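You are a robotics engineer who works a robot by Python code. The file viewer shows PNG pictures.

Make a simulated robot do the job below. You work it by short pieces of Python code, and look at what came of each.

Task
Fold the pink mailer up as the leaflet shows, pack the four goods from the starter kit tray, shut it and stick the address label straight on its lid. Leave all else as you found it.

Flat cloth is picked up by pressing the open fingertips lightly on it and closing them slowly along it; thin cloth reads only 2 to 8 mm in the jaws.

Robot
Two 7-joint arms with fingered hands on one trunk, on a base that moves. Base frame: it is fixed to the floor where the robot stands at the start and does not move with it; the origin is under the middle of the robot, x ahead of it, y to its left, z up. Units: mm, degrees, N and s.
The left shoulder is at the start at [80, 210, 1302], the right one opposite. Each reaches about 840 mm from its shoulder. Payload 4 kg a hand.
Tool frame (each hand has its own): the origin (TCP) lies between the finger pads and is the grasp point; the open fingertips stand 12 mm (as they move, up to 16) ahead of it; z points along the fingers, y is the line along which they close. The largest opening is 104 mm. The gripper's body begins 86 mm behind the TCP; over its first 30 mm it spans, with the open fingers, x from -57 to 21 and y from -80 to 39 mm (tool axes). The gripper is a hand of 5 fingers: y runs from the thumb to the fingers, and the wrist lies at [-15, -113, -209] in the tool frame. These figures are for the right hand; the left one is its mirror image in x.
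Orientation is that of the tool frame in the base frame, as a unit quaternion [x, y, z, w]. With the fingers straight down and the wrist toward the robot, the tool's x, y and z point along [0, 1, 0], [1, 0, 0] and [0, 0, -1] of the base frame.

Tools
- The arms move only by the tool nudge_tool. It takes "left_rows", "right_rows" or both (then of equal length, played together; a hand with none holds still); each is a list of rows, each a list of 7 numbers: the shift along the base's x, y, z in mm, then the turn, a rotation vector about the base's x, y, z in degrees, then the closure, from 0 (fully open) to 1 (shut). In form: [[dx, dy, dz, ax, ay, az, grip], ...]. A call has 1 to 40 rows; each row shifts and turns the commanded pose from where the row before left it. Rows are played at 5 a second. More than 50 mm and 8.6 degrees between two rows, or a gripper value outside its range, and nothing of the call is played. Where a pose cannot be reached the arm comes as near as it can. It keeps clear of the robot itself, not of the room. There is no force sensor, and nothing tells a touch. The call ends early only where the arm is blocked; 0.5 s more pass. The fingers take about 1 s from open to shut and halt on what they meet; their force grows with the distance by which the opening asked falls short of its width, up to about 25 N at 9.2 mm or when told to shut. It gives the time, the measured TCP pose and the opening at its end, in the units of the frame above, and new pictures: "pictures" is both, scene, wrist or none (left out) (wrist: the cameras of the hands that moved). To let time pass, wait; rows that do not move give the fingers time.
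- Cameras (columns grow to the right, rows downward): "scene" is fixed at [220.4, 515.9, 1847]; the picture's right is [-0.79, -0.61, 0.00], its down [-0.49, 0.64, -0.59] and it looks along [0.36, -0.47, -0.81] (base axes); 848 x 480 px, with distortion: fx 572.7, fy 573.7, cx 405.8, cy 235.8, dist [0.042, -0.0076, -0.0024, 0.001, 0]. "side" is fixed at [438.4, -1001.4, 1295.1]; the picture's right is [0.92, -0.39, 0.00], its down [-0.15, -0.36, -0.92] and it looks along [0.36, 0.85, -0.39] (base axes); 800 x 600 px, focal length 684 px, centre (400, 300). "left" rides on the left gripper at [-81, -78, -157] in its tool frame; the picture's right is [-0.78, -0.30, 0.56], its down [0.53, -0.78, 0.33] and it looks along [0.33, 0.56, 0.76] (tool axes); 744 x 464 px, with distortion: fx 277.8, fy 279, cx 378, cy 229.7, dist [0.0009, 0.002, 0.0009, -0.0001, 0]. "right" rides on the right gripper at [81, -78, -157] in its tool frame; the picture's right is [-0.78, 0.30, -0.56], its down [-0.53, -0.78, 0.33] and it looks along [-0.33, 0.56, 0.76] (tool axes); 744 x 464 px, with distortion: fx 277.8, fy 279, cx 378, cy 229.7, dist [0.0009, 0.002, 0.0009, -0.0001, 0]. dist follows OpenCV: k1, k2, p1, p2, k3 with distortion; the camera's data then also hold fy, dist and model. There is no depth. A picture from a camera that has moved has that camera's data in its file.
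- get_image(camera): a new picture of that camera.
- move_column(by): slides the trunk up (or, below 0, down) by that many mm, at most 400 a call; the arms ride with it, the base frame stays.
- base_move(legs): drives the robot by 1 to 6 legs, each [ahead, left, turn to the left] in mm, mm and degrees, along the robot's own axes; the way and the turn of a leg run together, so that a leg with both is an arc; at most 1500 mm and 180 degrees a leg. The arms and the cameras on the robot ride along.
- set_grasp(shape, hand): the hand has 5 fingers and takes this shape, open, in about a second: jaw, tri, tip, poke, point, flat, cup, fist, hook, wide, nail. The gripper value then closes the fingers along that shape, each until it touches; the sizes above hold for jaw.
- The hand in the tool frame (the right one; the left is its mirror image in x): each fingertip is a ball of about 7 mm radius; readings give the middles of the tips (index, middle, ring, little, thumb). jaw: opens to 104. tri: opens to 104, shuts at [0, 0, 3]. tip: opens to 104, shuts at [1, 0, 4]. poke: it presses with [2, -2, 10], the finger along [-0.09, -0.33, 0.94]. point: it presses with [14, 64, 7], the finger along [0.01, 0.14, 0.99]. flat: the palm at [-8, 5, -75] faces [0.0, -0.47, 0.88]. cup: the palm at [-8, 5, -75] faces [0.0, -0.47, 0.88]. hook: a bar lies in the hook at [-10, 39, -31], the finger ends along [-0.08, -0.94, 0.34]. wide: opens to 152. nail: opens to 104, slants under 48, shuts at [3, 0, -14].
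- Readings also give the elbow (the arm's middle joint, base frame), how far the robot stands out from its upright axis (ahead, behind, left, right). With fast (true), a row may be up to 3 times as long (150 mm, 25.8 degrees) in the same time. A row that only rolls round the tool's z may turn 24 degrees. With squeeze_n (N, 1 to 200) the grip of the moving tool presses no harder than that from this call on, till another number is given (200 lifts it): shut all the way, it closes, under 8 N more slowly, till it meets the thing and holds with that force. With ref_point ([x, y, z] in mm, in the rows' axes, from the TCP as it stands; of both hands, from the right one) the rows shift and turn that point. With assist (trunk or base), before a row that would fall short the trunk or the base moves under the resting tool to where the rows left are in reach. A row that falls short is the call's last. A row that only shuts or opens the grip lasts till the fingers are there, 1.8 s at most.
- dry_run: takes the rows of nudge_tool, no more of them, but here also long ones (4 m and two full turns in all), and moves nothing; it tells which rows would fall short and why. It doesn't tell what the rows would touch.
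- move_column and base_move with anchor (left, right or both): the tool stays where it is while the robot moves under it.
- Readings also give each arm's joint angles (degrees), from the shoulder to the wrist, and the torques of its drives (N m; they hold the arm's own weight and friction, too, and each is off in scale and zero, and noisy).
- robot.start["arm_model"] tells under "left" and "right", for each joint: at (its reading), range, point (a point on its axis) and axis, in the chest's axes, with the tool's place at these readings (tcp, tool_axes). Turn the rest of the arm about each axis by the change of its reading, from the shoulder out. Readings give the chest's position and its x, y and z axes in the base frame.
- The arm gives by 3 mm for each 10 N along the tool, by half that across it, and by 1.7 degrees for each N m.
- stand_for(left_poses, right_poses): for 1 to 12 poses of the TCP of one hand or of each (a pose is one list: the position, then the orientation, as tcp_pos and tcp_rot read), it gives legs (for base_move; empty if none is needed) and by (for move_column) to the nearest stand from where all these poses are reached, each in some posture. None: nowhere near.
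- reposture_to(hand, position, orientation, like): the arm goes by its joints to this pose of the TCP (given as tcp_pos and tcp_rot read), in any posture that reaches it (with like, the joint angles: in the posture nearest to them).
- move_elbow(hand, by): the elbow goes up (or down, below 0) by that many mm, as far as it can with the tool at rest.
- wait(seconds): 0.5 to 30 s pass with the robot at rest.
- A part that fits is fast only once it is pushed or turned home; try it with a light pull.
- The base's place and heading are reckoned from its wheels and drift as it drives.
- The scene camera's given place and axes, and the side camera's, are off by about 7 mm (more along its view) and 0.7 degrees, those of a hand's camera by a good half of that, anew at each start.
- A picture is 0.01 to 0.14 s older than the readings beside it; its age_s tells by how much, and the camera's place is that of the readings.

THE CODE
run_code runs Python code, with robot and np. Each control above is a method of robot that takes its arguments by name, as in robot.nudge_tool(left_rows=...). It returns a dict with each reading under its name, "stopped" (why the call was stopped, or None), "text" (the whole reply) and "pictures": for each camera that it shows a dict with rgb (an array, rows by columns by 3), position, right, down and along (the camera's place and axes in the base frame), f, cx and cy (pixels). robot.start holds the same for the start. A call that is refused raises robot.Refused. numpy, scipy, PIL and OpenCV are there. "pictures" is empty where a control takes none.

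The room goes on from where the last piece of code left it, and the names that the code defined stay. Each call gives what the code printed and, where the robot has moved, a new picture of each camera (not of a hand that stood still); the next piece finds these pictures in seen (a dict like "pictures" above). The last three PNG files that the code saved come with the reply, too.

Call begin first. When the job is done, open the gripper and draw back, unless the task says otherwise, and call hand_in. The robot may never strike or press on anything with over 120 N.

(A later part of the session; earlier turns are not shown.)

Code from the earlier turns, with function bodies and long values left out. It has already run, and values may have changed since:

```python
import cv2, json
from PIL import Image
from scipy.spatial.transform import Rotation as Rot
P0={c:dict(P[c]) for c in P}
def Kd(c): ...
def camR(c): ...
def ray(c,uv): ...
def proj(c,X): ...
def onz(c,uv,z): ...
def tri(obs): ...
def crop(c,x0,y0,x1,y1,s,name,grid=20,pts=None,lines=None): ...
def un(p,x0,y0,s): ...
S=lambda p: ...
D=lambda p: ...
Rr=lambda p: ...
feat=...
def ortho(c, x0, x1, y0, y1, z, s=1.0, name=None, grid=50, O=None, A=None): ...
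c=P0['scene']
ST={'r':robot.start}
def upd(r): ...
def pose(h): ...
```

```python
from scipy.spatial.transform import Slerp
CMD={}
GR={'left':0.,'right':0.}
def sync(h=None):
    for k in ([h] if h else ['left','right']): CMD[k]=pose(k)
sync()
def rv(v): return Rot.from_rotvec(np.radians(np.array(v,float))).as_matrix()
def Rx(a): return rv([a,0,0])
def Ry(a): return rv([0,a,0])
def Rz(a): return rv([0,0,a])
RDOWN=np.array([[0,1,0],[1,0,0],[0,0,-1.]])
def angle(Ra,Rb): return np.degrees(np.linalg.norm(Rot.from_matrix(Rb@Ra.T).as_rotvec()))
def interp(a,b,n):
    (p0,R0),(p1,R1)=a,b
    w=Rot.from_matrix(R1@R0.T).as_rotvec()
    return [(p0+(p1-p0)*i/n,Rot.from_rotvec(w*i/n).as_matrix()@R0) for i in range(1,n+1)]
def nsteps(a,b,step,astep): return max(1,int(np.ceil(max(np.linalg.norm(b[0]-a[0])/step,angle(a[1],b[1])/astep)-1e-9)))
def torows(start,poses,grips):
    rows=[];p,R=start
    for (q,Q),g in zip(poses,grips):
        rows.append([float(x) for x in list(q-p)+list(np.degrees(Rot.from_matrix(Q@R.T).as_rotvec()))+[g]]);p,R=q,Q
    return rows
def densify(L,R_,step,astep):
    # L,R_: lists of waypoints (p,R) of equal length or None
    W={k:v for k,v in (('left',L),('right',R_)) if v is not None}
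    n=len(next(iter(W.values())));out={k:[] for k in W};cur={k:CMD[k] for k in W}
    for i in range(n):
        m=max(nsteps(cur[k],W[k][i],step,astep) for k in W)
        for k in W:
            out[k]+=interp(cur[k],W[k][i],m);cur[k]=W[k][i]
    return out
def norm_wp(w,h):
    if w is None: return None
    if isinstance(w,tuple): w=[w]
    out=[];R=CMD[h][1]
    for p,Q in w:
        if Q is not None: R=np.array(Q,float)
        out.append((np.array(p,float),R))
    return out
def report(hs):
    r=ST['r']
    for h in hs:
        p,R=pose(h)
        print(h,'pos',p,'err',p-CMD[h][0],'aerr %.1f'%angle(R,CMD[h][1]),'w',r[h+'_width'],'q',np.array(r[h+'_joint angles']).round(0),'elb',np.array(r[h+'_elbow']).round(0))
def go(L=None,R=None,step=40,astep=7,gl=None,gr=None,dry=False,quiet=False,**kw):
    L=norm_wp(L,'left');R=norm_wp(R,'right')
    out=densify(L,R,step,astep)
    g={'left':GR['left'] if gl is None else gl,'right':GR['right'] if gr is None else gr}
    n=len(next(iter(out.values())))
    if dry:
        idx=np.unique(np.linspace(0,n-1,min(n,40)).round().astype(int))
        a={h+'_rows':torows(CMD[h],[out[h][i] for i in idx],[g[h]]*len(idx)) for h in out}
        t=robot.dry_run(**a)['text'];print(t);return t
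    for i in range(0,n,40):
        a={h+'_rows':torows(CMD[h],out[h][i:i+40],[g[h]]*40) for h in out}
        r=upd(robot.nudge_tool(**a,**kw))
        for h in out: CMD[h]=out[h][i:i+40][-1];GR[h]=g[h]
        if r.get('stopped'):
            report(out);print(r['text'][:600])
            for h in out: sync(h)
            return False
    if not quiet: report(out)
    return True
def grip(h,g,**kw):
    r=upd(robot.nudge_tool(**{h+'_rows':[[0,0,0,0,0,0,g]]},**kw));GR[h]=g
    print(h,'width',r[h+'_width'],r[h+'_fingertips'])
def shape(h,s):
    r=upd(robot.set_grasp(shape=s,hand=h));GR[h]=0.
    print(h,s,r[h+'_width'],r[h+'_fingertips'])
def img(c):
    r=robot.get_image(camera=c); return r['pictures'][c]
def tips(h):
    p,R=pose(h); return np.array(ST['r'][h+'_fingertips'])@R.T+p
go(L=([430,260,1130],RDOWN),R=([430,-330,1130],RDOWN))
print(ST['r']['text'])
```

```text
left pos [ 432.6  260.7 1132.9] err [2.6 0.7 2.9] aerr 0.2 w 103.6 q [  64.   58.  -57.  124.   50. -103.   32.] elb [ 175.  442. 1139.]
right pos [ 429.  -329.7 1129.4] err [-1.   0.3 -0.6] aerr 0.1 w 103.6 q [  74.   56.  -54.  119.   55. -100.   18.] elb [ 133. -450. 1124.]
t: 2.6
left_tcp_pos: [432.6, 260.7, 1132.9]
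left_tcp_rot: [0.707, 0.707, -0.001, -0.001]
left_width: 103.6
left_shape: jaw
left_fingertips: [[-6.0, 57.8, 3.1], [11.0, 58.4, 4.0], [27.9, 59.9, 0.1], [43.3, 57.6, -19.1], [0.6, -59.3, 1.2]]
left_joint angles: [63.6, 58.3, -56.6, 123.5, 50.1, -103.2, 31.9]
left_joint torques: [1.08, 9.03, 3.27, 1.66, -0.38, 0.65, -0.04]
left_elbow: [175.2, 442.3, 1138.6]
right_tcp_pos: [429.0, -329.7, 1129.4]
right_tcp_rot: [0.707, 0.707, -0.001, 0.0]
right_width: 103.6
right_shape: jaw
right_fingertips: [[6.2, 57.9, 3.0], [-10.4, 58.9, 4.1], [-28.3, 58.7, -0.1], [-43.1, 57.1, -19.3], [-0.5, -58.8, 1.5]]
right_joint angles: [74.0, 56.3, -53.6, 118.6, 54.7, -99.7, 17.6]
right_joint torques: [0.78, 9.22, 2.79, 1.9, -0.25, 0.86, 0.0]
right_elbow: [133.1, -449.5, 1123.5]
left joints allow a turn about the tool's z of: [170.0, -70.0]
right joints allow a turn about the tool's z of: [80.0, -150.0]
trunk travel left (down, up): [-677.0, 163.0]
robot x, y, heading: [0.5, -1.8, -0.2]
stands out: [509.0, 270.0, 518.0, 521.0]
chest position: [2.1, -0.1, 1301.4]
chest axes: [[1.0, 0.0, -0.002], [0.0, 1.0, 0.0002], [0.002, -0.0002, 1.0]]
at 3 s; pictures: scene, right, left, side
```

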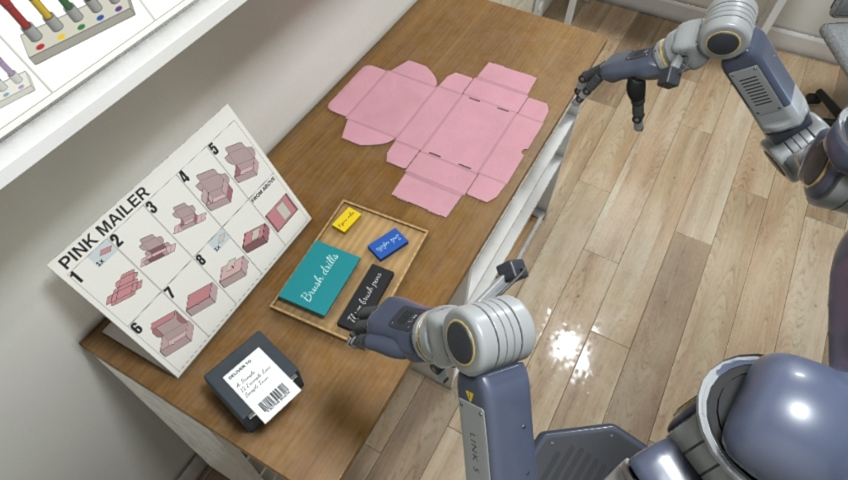

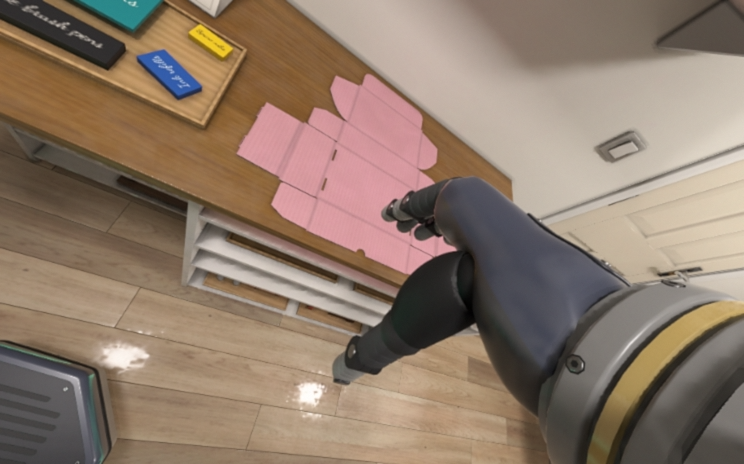

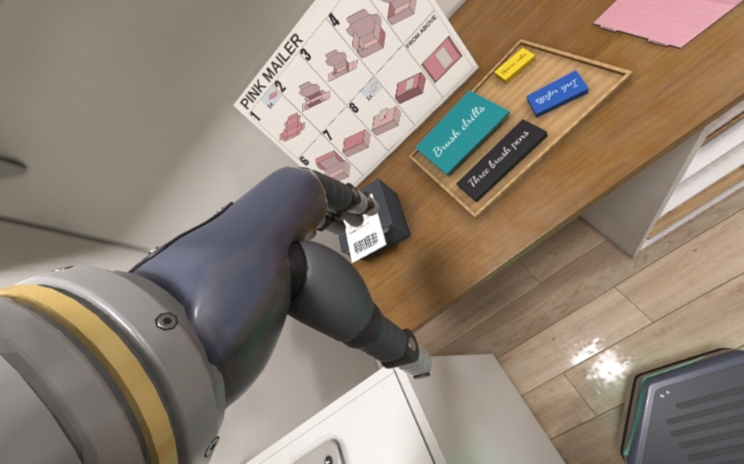

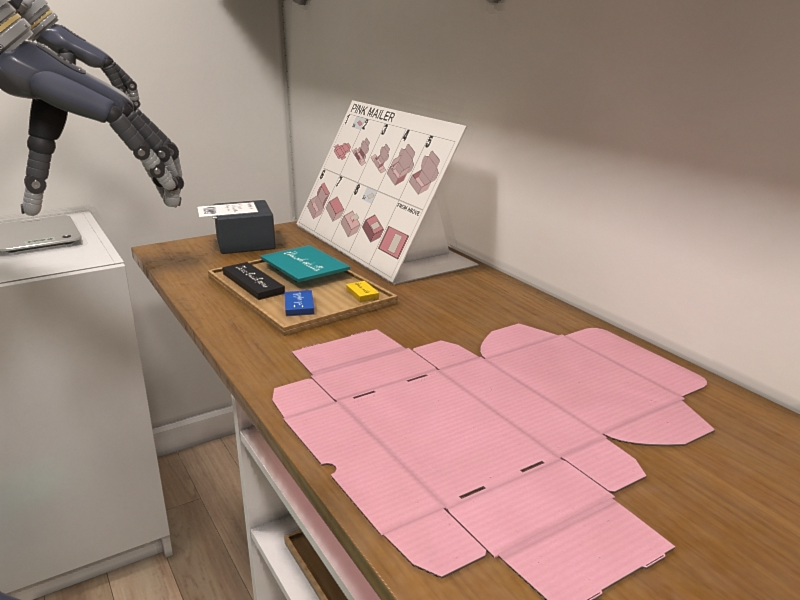

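```python
CAMOFF={'left':np.array([-81,-78,-157.]),'right':np.array([81,-78,-157.])}
CAMDIR={'left':np.array([0.33,0.56,0.76]),'right':np.array([-0.33,0.56,0.76])}
Rl=Rz(-8)@Ry(-25)@RDOWN
print(Rl@CAMDIR['left'])
pl=np.array([600,200,1180])-Rl@CAMOFF['left'];print(pl)
go(L=(pl,Rl),dry=True)
```

```text
[ 0.9  0.2 -0.5]
[ 747.   261.1 1070.7]
every row is in reach
left fingertips at the last pose, as now bent (base frame): [[800.0, 247.0, 1093.0], [804.0, 264.0, 1092.0], [805.0, 281.0, 1096.0], [797.0, 297.0, 1112.0], [696.0, 268.0, 1044.0]]
at 3 s; pictures: scene, side
```

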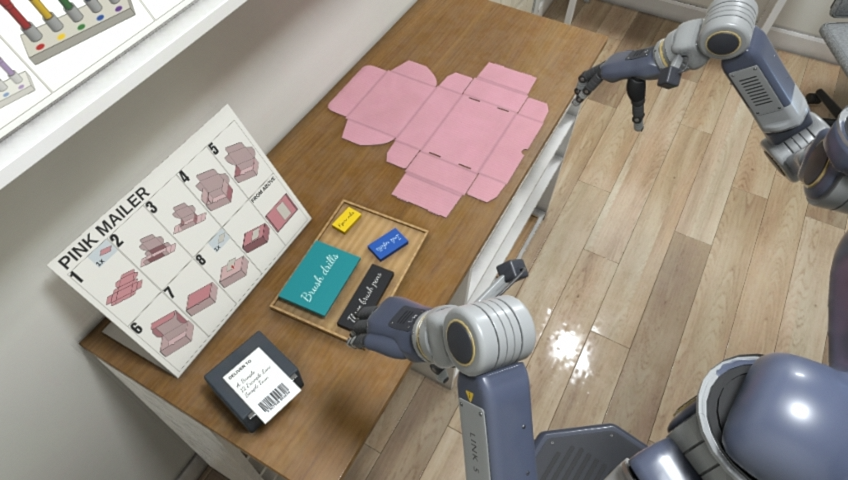

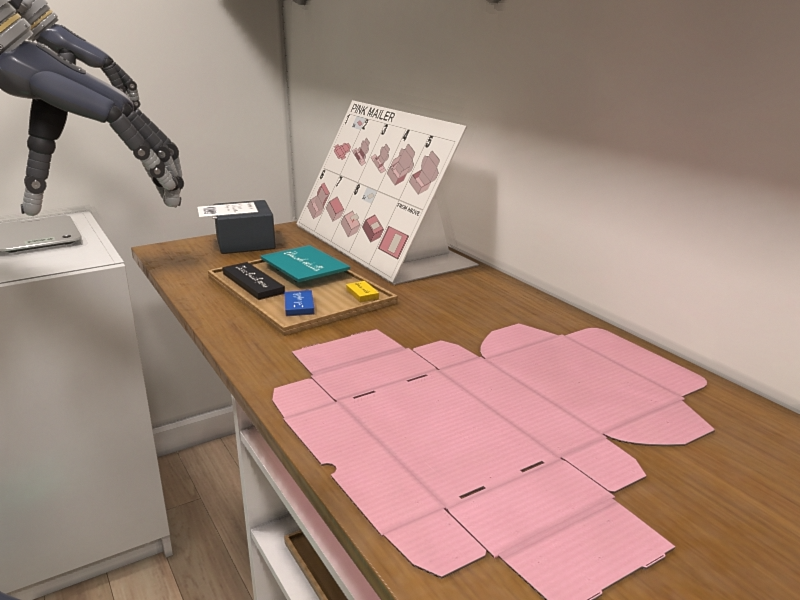

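```python
pl=np.array([740,380,1070.])
go(L=(pl,Rl))
cl=img('left')
cs=P0['scene'];cd=P0['side']
A_=lambda p:un(p,40,90,4); B_=lambda p:un(p,290,90,6)
LF={}
for k,a,b in [('TL',(28,698),(373,60)),('TR',(750,55),(1057,215)),('BR',(1087,515),(620,1160)),('BL',(555,1152),(40,805))]:
    LF[k],e=tri([(cs,A_(a)),(cd,B_(b))]);print(k,LF[k],e)
ex=LF['TL']-LF['BL'];H=np.linalg.norm(ex);ex/=H;ey=LF['BL']-LF['BR'];W=np.linalg.norm(ey);ey/=W
Al=np.array([ex,ey,np.cross(ex,ey)]).T
ortho(cl,-10,H+10,-10,W+10,0,3,'a.png',0,LF['BR'],Al);
```

```text
left pos [ 742.   381.8 1069. ] err [ 2.   1.8 -1. ] aerr 0.4 w 103.9 q [ 44.  62. -49.  51.  63. -40. -23.] elb [ 258.  399. 1152.]
TL [ 947.5  466.6 1114.6] [2.9, 2.0]
TR [1008.4   52.9 1112.8] [2.1, 2.3]
BR [861.3  31.2 853.7] [2.5, 3.2]
BL [799.5 445.7 855.5] [3.2, 2.7]
at 5 s; pictures: scene, left, side, a.png
```

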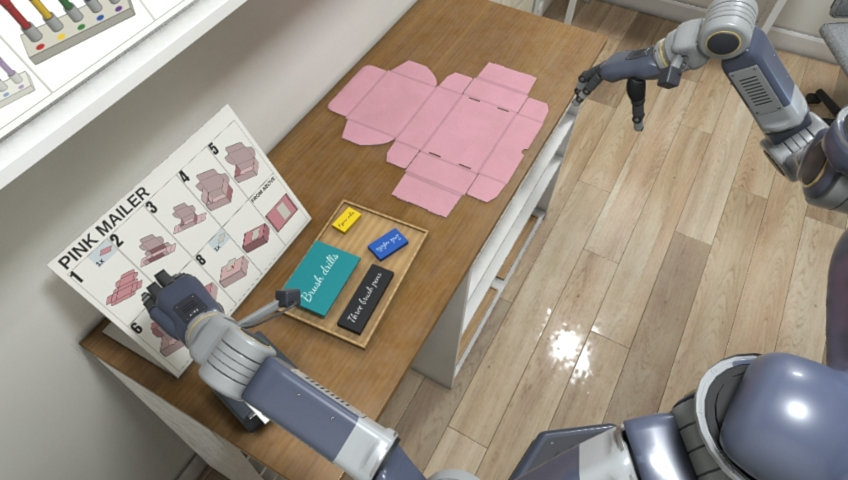

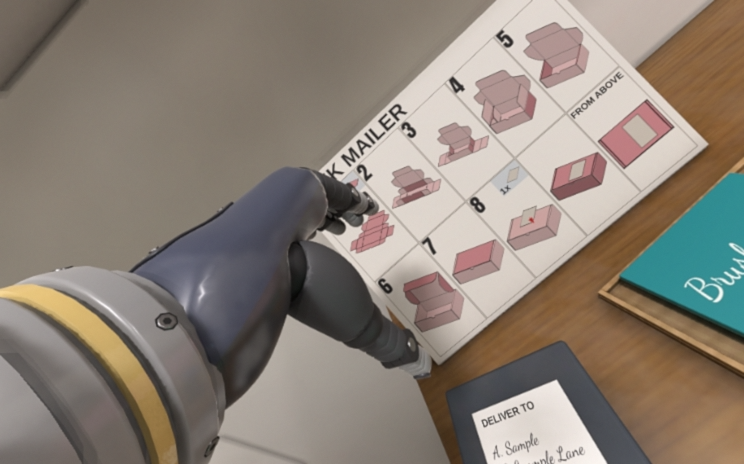

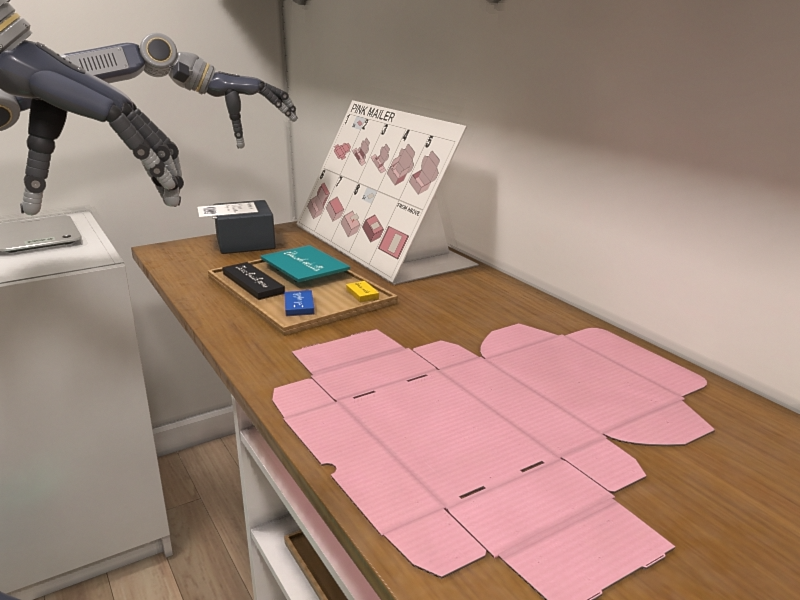

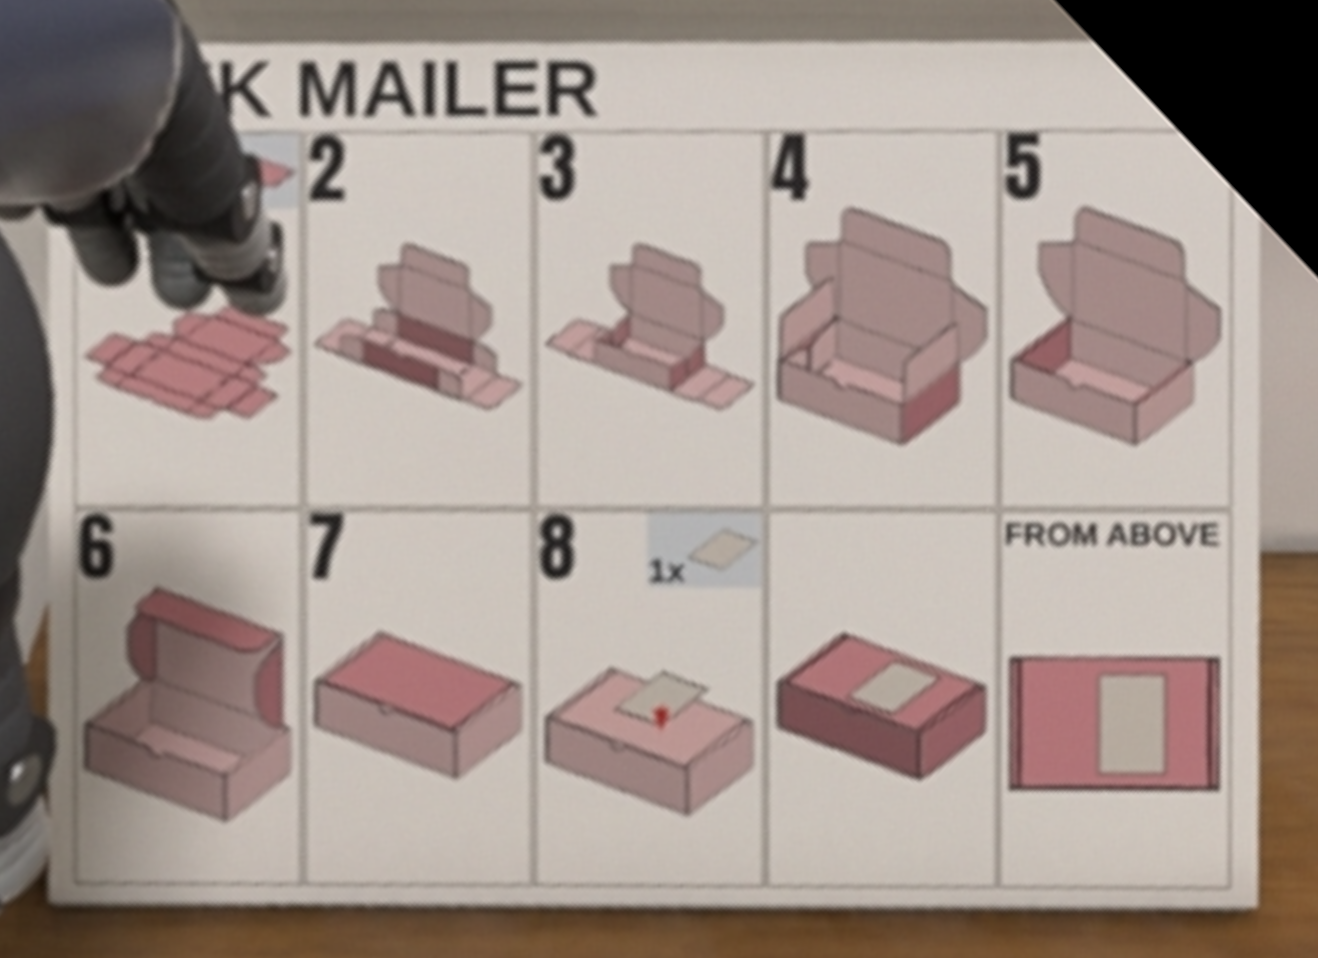

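```python
go(L=([520,300,1130],Ry(-15)@RDOWN),R=([480,-300,1130],Ry(-15)@RDOWN))
c1=img('left')
r=upd(robot.base_move(legs=[[0,-480,0],[0,0,7.7],[170,0,0]]))
sync();print(r['text'])
```

```text
left pos [ 520.7  301.3 1130.7] err [0.7 1.3 0.7] aerr 0.1 w 103.9 q [ 66.  51. -58. 114.  39. -80.  19.] elb [ 157.  427. 1105.]
right pos [ 478.8 -299.3 1130.3] err [-1.2  0.7  0.3] aerr 0.1 w 103.6 q [ 72.  47. -58. 122.  40. -84.  18.] elb [ 130. -419. 1089.]
t: 12.9
left_tcp_pos: [642.2, -85.1, 1130.8]
left_tcp_rot: [0.648, 0.75, 0.1, 0.085]
left_width: 103.9
left_shape: jaw
left_fingertips: [[-6.0, 57.8, 3.1], [11.0, 58.4, 4.0], [27.9, 59.9, 0.1], [43.3, 57.6, -19.1], [0.6, -59.3, 1.2]]
left_joint angles: [66.2, 51.2, -57.6, 113.9, 39.1, -80.5, 18.8]
left_joint torques: [1.4, 8.47, 3.5, 2.99, -0.28, 0.97, -0.04]
left_elbow: [261.8, -12.5, 1104.6]
right_tcp_pos: [688.9, -686.2, 1131.0]
right_tcp_rot: [0.648, 0.75, 0.099, 0.085]
right_width: 103.4
right_shape: jaw
right_fingertips: [[6.2, 57.9, 3.0], [-10.4, 58.9, 4.1], [-28.3, 58.7, -0.1], [-43.1, 57.1, -19.3], [-0.5, -58.8, 1.5]]
right_joint angles: [72.4, 47.1, -58.2, 122.4, 40.1, -84.6, 17.7]
right_joint torques: [1.04, 7.96, 2.74, 2.88, -0.28, 1.03, -0.02]
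right_elbow: [358.6, -853.5, 1090.7]
trunk travel left (down, up): [-676.0, 164.0]
robot x, y, heading: [172.1, -456.7, 8.4]
stands out: [591.0, 270.0, 498.0, 491.0]
chest position: [174.7, -457.9, 1301.8]
chest axes: [[0.9895, 0.1447, -0.0025], [-0.1447, 0.9895, -0.0001], [0.0025, 0.0004, 1.0]]
at 13 s; pictures: scene, right, left, side
```

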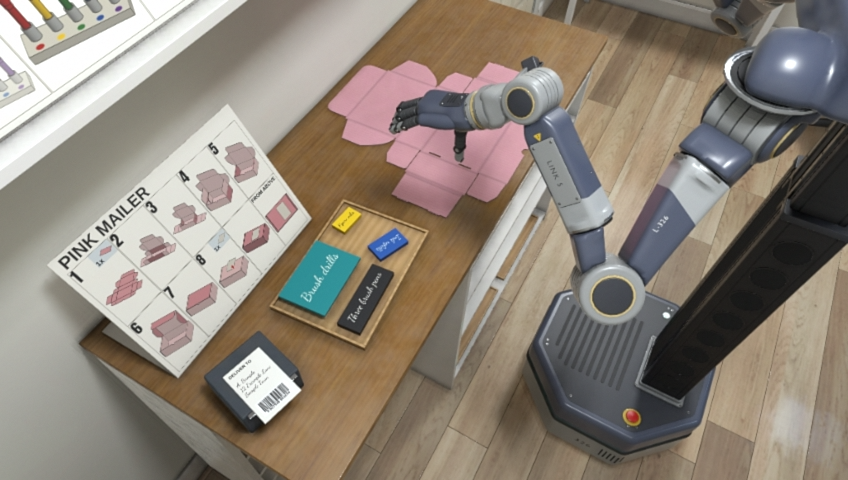

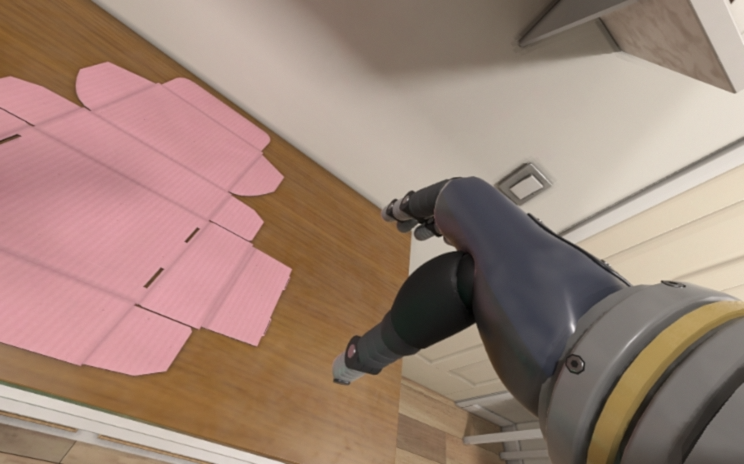

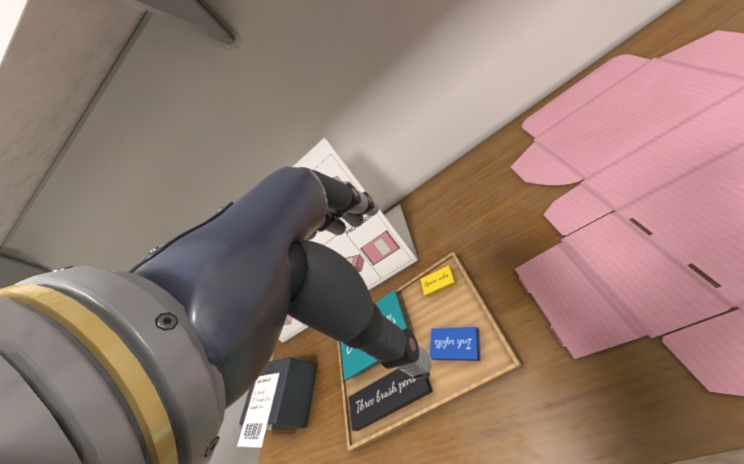

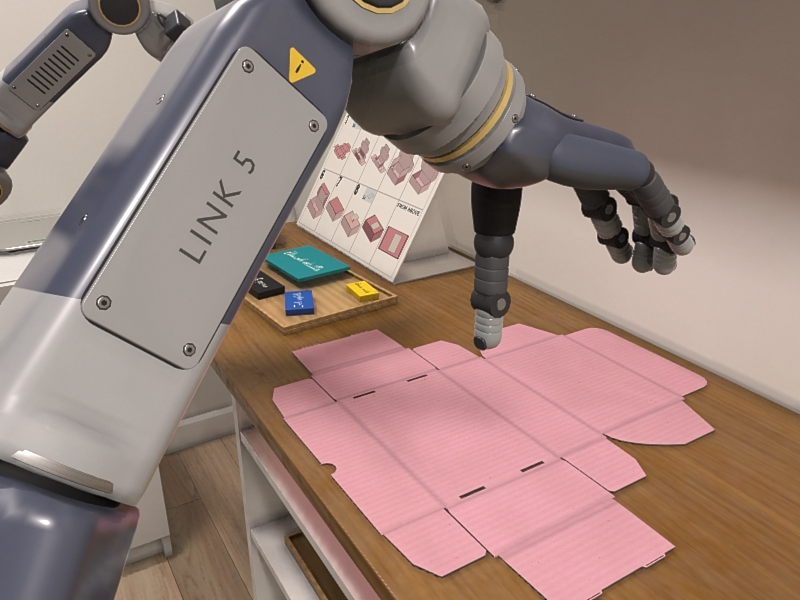

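```python
HEAD=8.4
RW=Rz(HEAD)
Rr_=RW@Rz(-25)@RDOWN
go(L=([690,-190,1100],RW@Rz(-35)@Ry(-20)@RDOWN),R=([760,-560,1020],Rr_))
shots={}
def snap(n):
    shots[n]=(img('side'),img('left'),img('right'),pose('right'),np.array(ST['r']['right_fingertips']))
snap('jaw')
```

```text
left pos [ 692.1 -191.1 1099.2] err [ 2.1 -1.1 -0.8] aerr 0.3 w 103.9 q [ 59.  50. -61. 102.  63. -64. -14.] elb [ 290.  -26. 1097.]
right pos [ 758.5 -558.3 1020.8] err [-1.5  1.7  0.8] aerr 0.3 w 103.4 q [ 32.  51. -62.  93.  14. -96.  59.] elb [ 481. -757. 1100.]
at 15 s; pictures: scene, right, left, side
```

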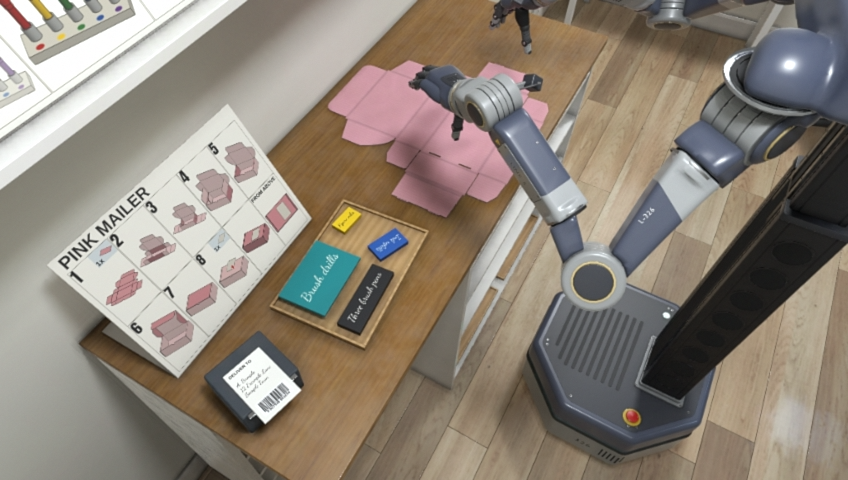

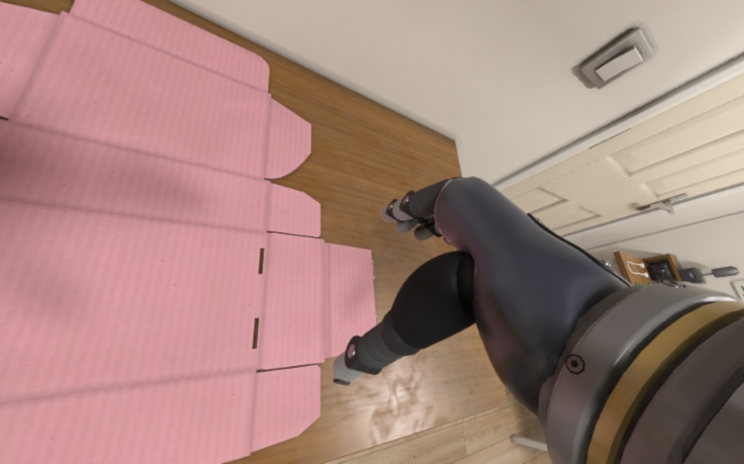

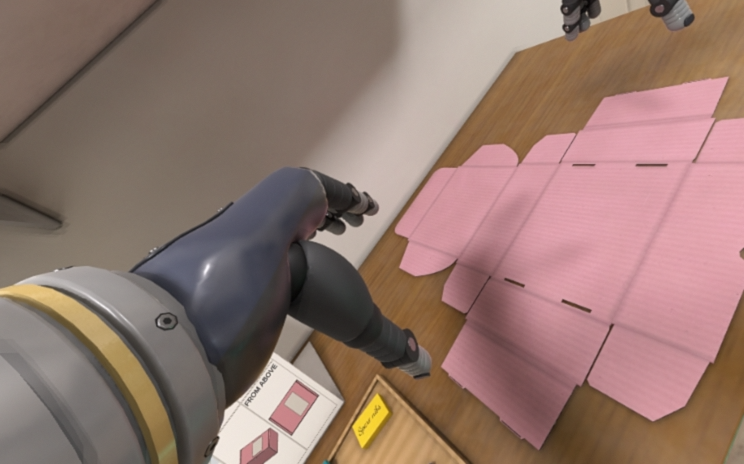

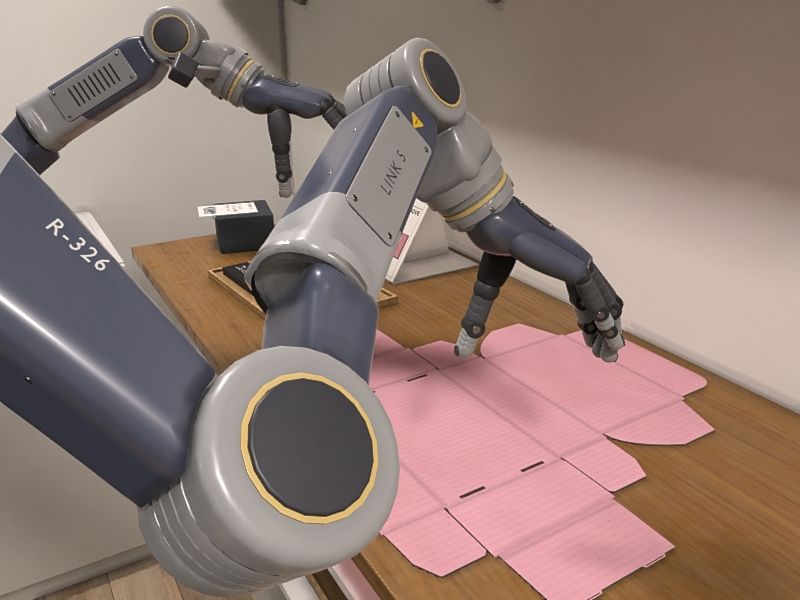

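```python
pt=np.array([780,-580,1080.])
x=pt-P0['side']['position'];x/=np.linalg.norm(x)
z=np.array([0,0,-1.]);z-=x*(z@x);z/=np.linalg.norm(z)
Rp=np.array([x,np.cross(z,x),z]).T
go(L=([640,-130,1130],RW@Rz(-20)@Ry(-20)@RDOWN),R=(pt,Rp))
def profile(c,h,s=2.0,x=0):
    p,R=pose(h)
    A=np.array([-R[:,2],-R[:,1],np.cross(R[:,2],R[:,1])]).T   # up=-z, left=-y
    im=ortho(c,-30,170,-130,110,0,s,None,20,p+R[:,0]*x,A)
    for t in ST['r'][h+'_fingertips']:
        cv2.circle(im,(int((110+t[1])*s),int((170+t[2])*s)),int(7*s),(0,255,0),1)
    return im
ims=[]
def rec(n):
    c=img('side');shots[n]=(c,img('right'),pose('right'),np.array(ST['r']['right_fingertips']))
    im=profile(c,'right');cv2.putText(im,n,(330,40),0,.7,(255,255,255),2);ims.append(im)
rec('jaw0')
grip('right',1);rec('jaw1')
shape('right','nail');grip('right',.6);rec('nail.6');grip('right',1);rec('nail1')
for s in ['poke','point','flat','hook','fist']:
    shape('right',s);rec(s)
Image.fromarray(np.vstack([np.hstack(ims[i:i+3]) for i in (0,3,6)])).save('a.png')
```

```text
left pos [ 641.6 -130.1 1129.6] err [ 1.6 -0.1 -0.4] aerr 0.2 w 103.9 q [ 70.  48. -59. 114.  56. -71.  -1.] elb [ 245.  -28. 1090.]
right pos [ 778.7 -579.6 1080. ] err [-1.3  0.4  0. ] aerr 0.3 w 103.4 q [  15.   78.  -74.   64.   32. -116.   73.] elb [ 567. -710. 1233.]
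right width 0.0 [[5.9, 2.4, 4.2], [-11.1, 3.2, 4.6], [-26.5, 4.0, -0.1], [-43.7, 5.2, -13.4], [-0.2, -8.2, 4.1]]
right nail 94.6 [[1.5, 54.4, 4.8], [-8.9, -4.0, -46.0], [-24.8, -8.0, -51.7], [-35.7, -9.5, -59.6], [-0.5, -55.5, 2.5]]
right width 42.8 [[1.2, 29.5, -12.9], [-8.9, -4.0, -46.8], [-25.0, -7.5, -55.8], [-35.8, -8.2, -61.8], [1.0, -29.9, -13.9]]
right width 0.0 [[3.7, 4.3, -12.7], [-8.9, -4.0, -46.8], [-25.0, -7.5, -55.8], [-36.8, -8.7, -62.5], [1.7, -8.6, -13.7]]
right poke 0.0 [[1.9, 7.8, 5.0], [-8.9, -4.1, -44.7], [-24.6, -7.4, -49.3], [-38.3, -9.3, -56.3], [9.8, 0.1, -38.5]]
right point 0.0 [[14.2, 62.3, 1.4], [-9.9, -8.0, -51.7], [-25.2, -9.9, -59.4], [-38.0, -10.8, -62.1], [17.8, 33.8, -26.6]]
right flat 0.0 [[12.0, 94.0, -22.0], [-10.7, 97.9, -10.4], [-32.1, 89.2, -14.9], [-55.5, 67.6, -28.4], [42.8, 55.5, -47.3]]
right hook 40.0 [[8.2, 35.9, -13.7], [-10.7, 41.0, -9.5], [-28.6, 36.1, -13.2], [-48.6, 25.6, -29.1], [48.0, 49.8, -43.3]]
right fist 0.2 [[5.5, -5.2, -56.0], [-10.2, -8.1, -51.8], [-23.9, -10.0, -57.6], [-38.0, -11.2, -61.6], [21.5, 19.8, -19.0]]
at 32 s; pictures: scene, right, left, side, a.png
```

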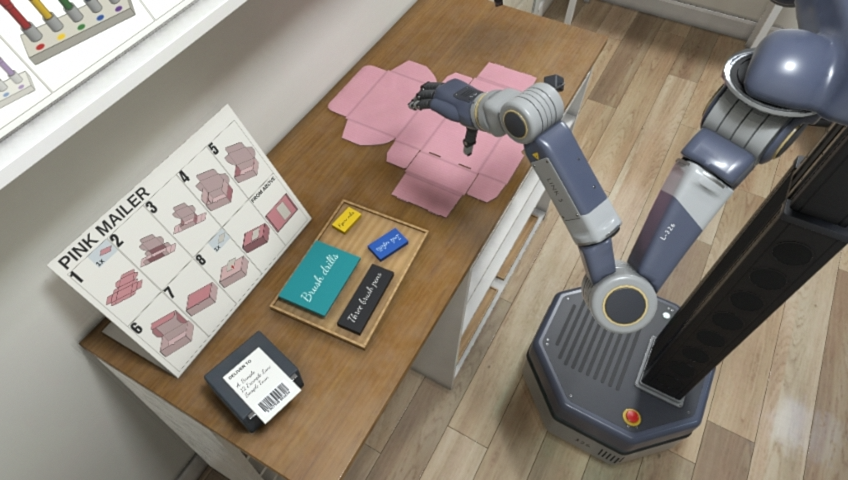

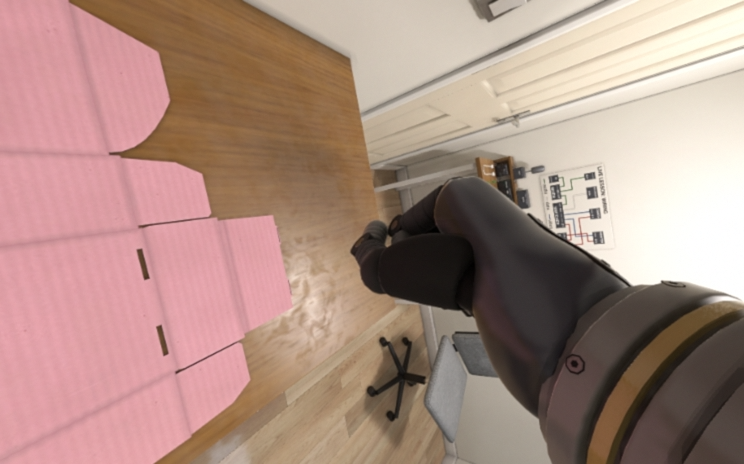

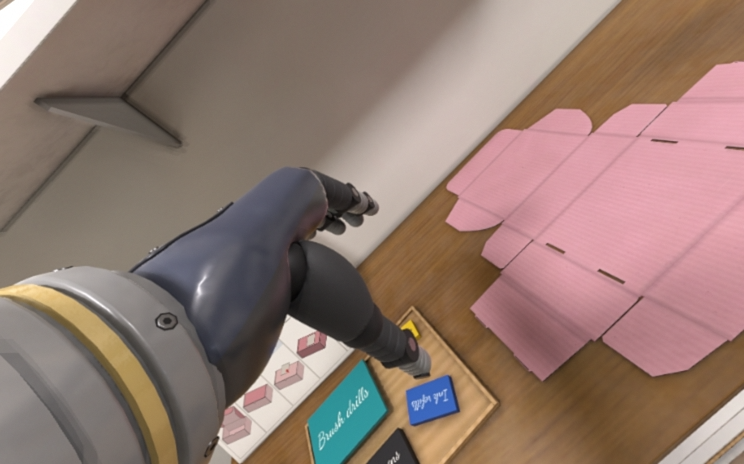

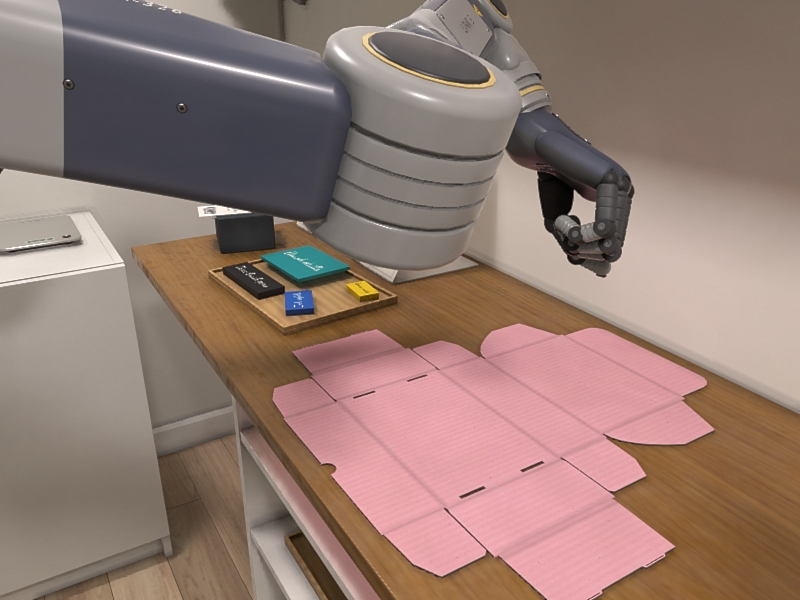

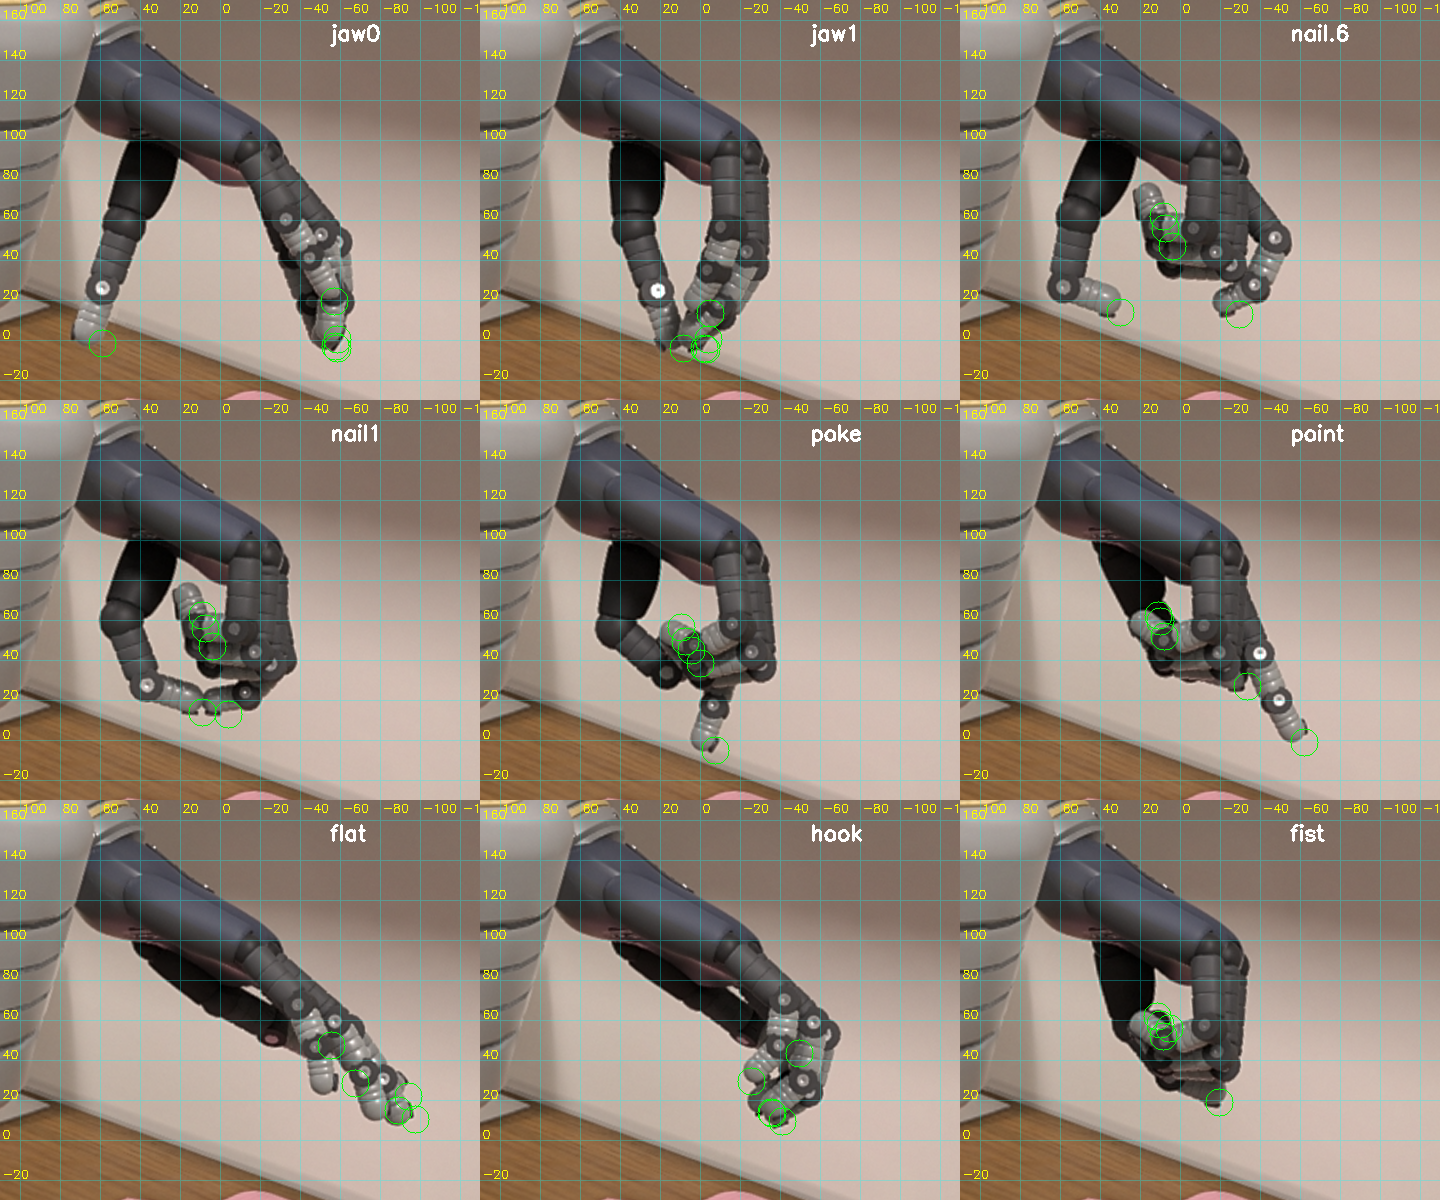

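```python
shape('right','point');shape('left','point')
O0=np.array([738,-407,0.])
def Wp(u,v,z): return O0+RW@np.array([u,v,z],float)
CAL=[]
def calshot(hs=('left','right')):
    robot.wait(seconds=0.5)
    for h in hs:
        r=robot.get_image(camera=h);CAL.append((h,r['pictures'][h],pose(h)))
go(L=(Wp(-40,250,1100),RW@Rz(-30)@Ry(-10)@RDOWN),R=(Wp(-40,-250,1100),RW@Rz(30)@Ry(-10)@RDOWN));calshot()
go(L=(Wp(40,200,1000),RW@Rz(-10)@Ry(-10)@RDOWN),R=(Wp(40,-200,1000),RW@Rz(10)@Ry(-10)@RDOWN));calshot()
go(L=(Wp(-20,230,950),RW@Rz(-55)@Ry(-15)@RDOWN),R=(Wp(-20,-230,950),RW@Rz(55)@Ry(-15)@RDOWN));calshot()
go(L=(Wp(-90,190,950),RW@Rz(-15)@Ry(-30)@RDOWN),R=(Wp(-90,-190,950),RW@Rz(15)@Ry(-30)@RDOWN));calshot()
go(L=(Wp(110,230,1060),RW@Rz(-20)@Ry(5)@RDOWN),R=(Wp(110,-230,1060),RW@Rz(20)@Ry(5)@RDOWN));calshot()
Image.fromarray(np.vstack([np.hstack([cv2.resize(c[1]['rgb'],None,fx=.5,fy=.5) for c in CAL[i:i+2]]) for i in range(0,10,2)])).save('a.png')
```

```text
right point 0.2 [[14.6, 66.7, -1.8], [-9.6, -6.4, -55.4], [-24.8, -10.7, -57.1], [-38.0, -10.2, -61.7], [17.6, 34.5, -27.4]]
left point 0.4 [[-14.0, 67.2, -1.7], [9.0, -7.7, -54.4], [24.8, -9.9, -58.9], [37.7, -9.6, -60.7], [-18.1, 33.1, -26.9]]
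left pos [ 663.4 -165.1 1100.3] err [1.5 0.4 0.3] aerr 0.3 w 0.4 q [ 60.  55. -60. 103.  60. -75.  -5.] elb [ 293.  -12. 1121.]
right pos [ 732.5 -661.7 1101. ] err [-2.4 -1.5  1. ] aerr 0.4 w 0.2 q [ 71.  63. -68.  99.  74. -68. -13.] elb [ 386. -899. 1157.]
left pos [ 748.8 -203.6  996.6] err [ 0.4 -0.3 -3.4] aerr 0.2 w 0.4 q [ 42.  46. -66.  89.  26. -62.  22.] elb [ 341.  -66. 1089.]
right pos [ 806.8 -598.6  999.5] err [ 0.   0.4 -0.5] aerr 0.2 w 0.2 q [ 54.  53. -75.  88.  38. -56.  18.] elb [ 434. -835. 1117.]
left pos [ 684.8 -183.7  950.1] err [ 0.2 -1.3  0.1] aerr 0.1 w 0.4 q [ 59.  46. -71.  78.  84. -60. -56.] elb [ 281.  -39. 1088.]
right pos [ 750.1 -636.2  950.7] err [-1.7  1.3  0.7] aerr 0.2 w 0.2 q [ 64.  52. -76.  71.  96. -61. -66.] elb [ 395. -860. 1116.]
left pos [ 623.7 -233.7  949.6] err [ 2.5 -1.5 -0.4] aerr 0.2 w 0.4 q [ 107.   30. -127.  111.    2.  -26.   23.] elb [ 136. -102. 1049.]
right pos [ 675.5 -607.9  951.2] err [-1.2  0.2  1.2] aerr 0.1 w 0.2 q [ 107.   41. -122.  109.   20.  -19.   15.] elb [ 235. -856. 1080.]
left pos [ 814.3 -162.2 1056.5] err [ 1.1  1.2 -3.5] aerr 0.1 w 0.4 q [ 29.  74. -65.  55.  62. -68.   0.] elb [ 436.  -50. 1212.]
right pos [ 879.6 -618.  1059.2] err [-0.8  0.5 -0.8] aerr 0.1 w 0.2 q [ 37.  82. -79.  53.  80. -62.  -6.] elb [ 530. -815. 1256.]
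at 50 s; pictures: scene, right, left, side, a.png
```

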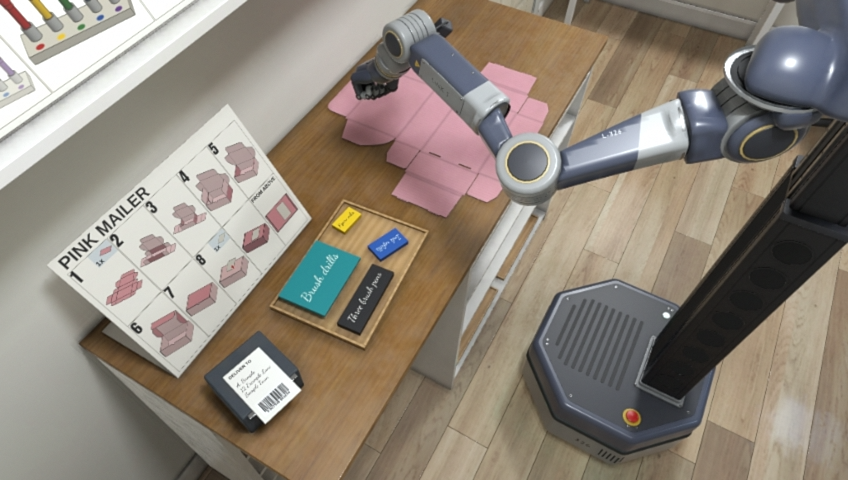

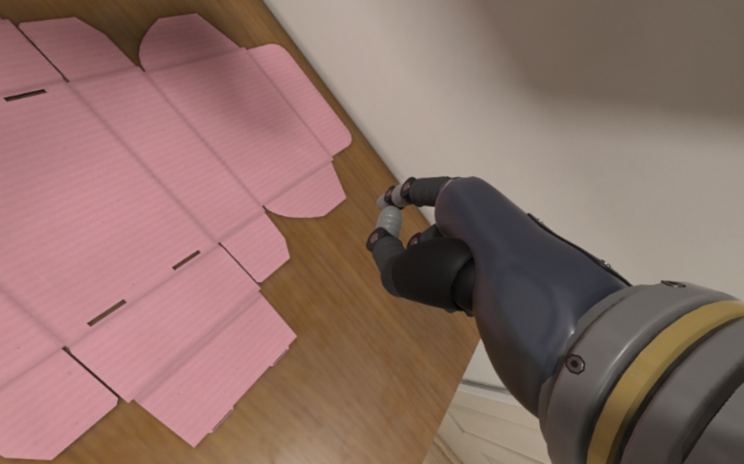

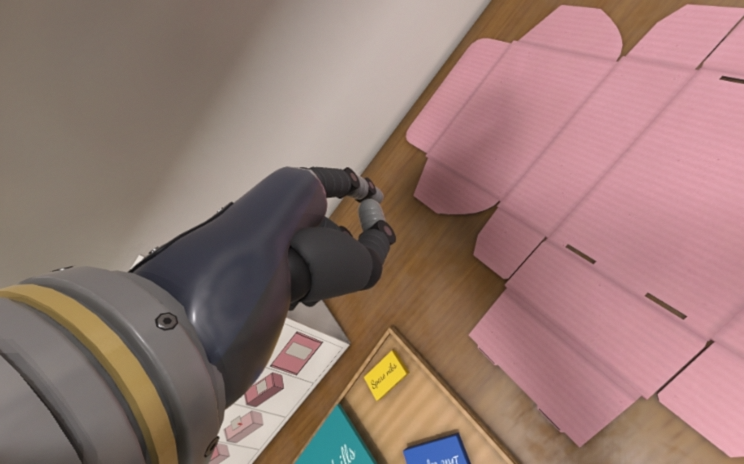

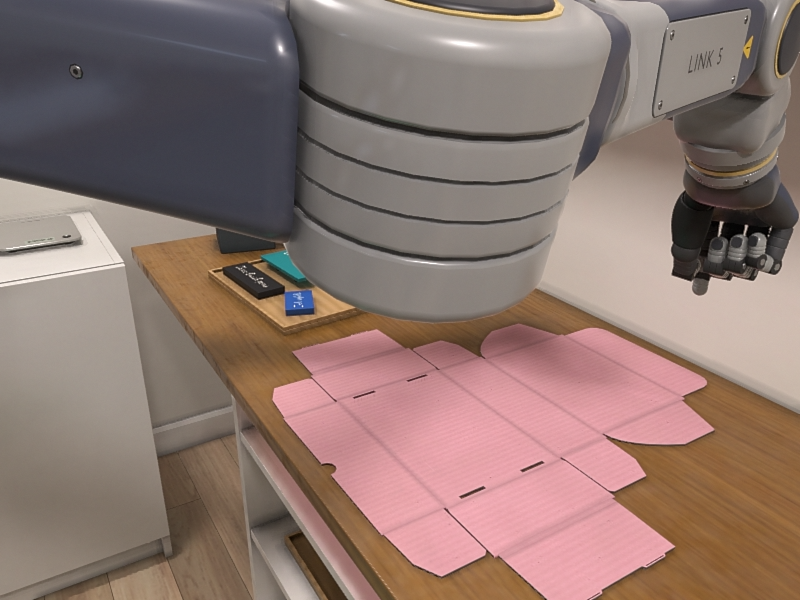

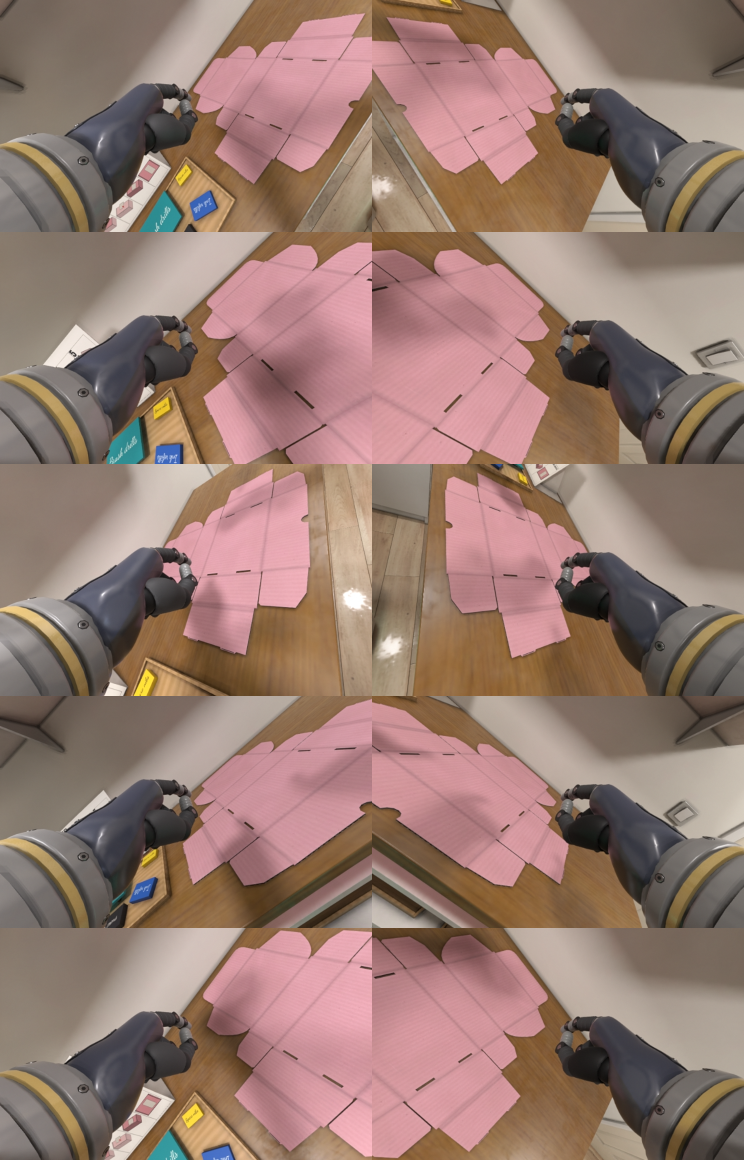

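```python
a=ortho(CAL[1][1],-170,380,-290,290,852,2,'a.png',20,O0,RW)
b=ortho(CAL[9][1],-170,380,-290,290,852,2,'b.png',20,O0,RW)
```

```text
at 50 s; pictures: a.png, b.png
```

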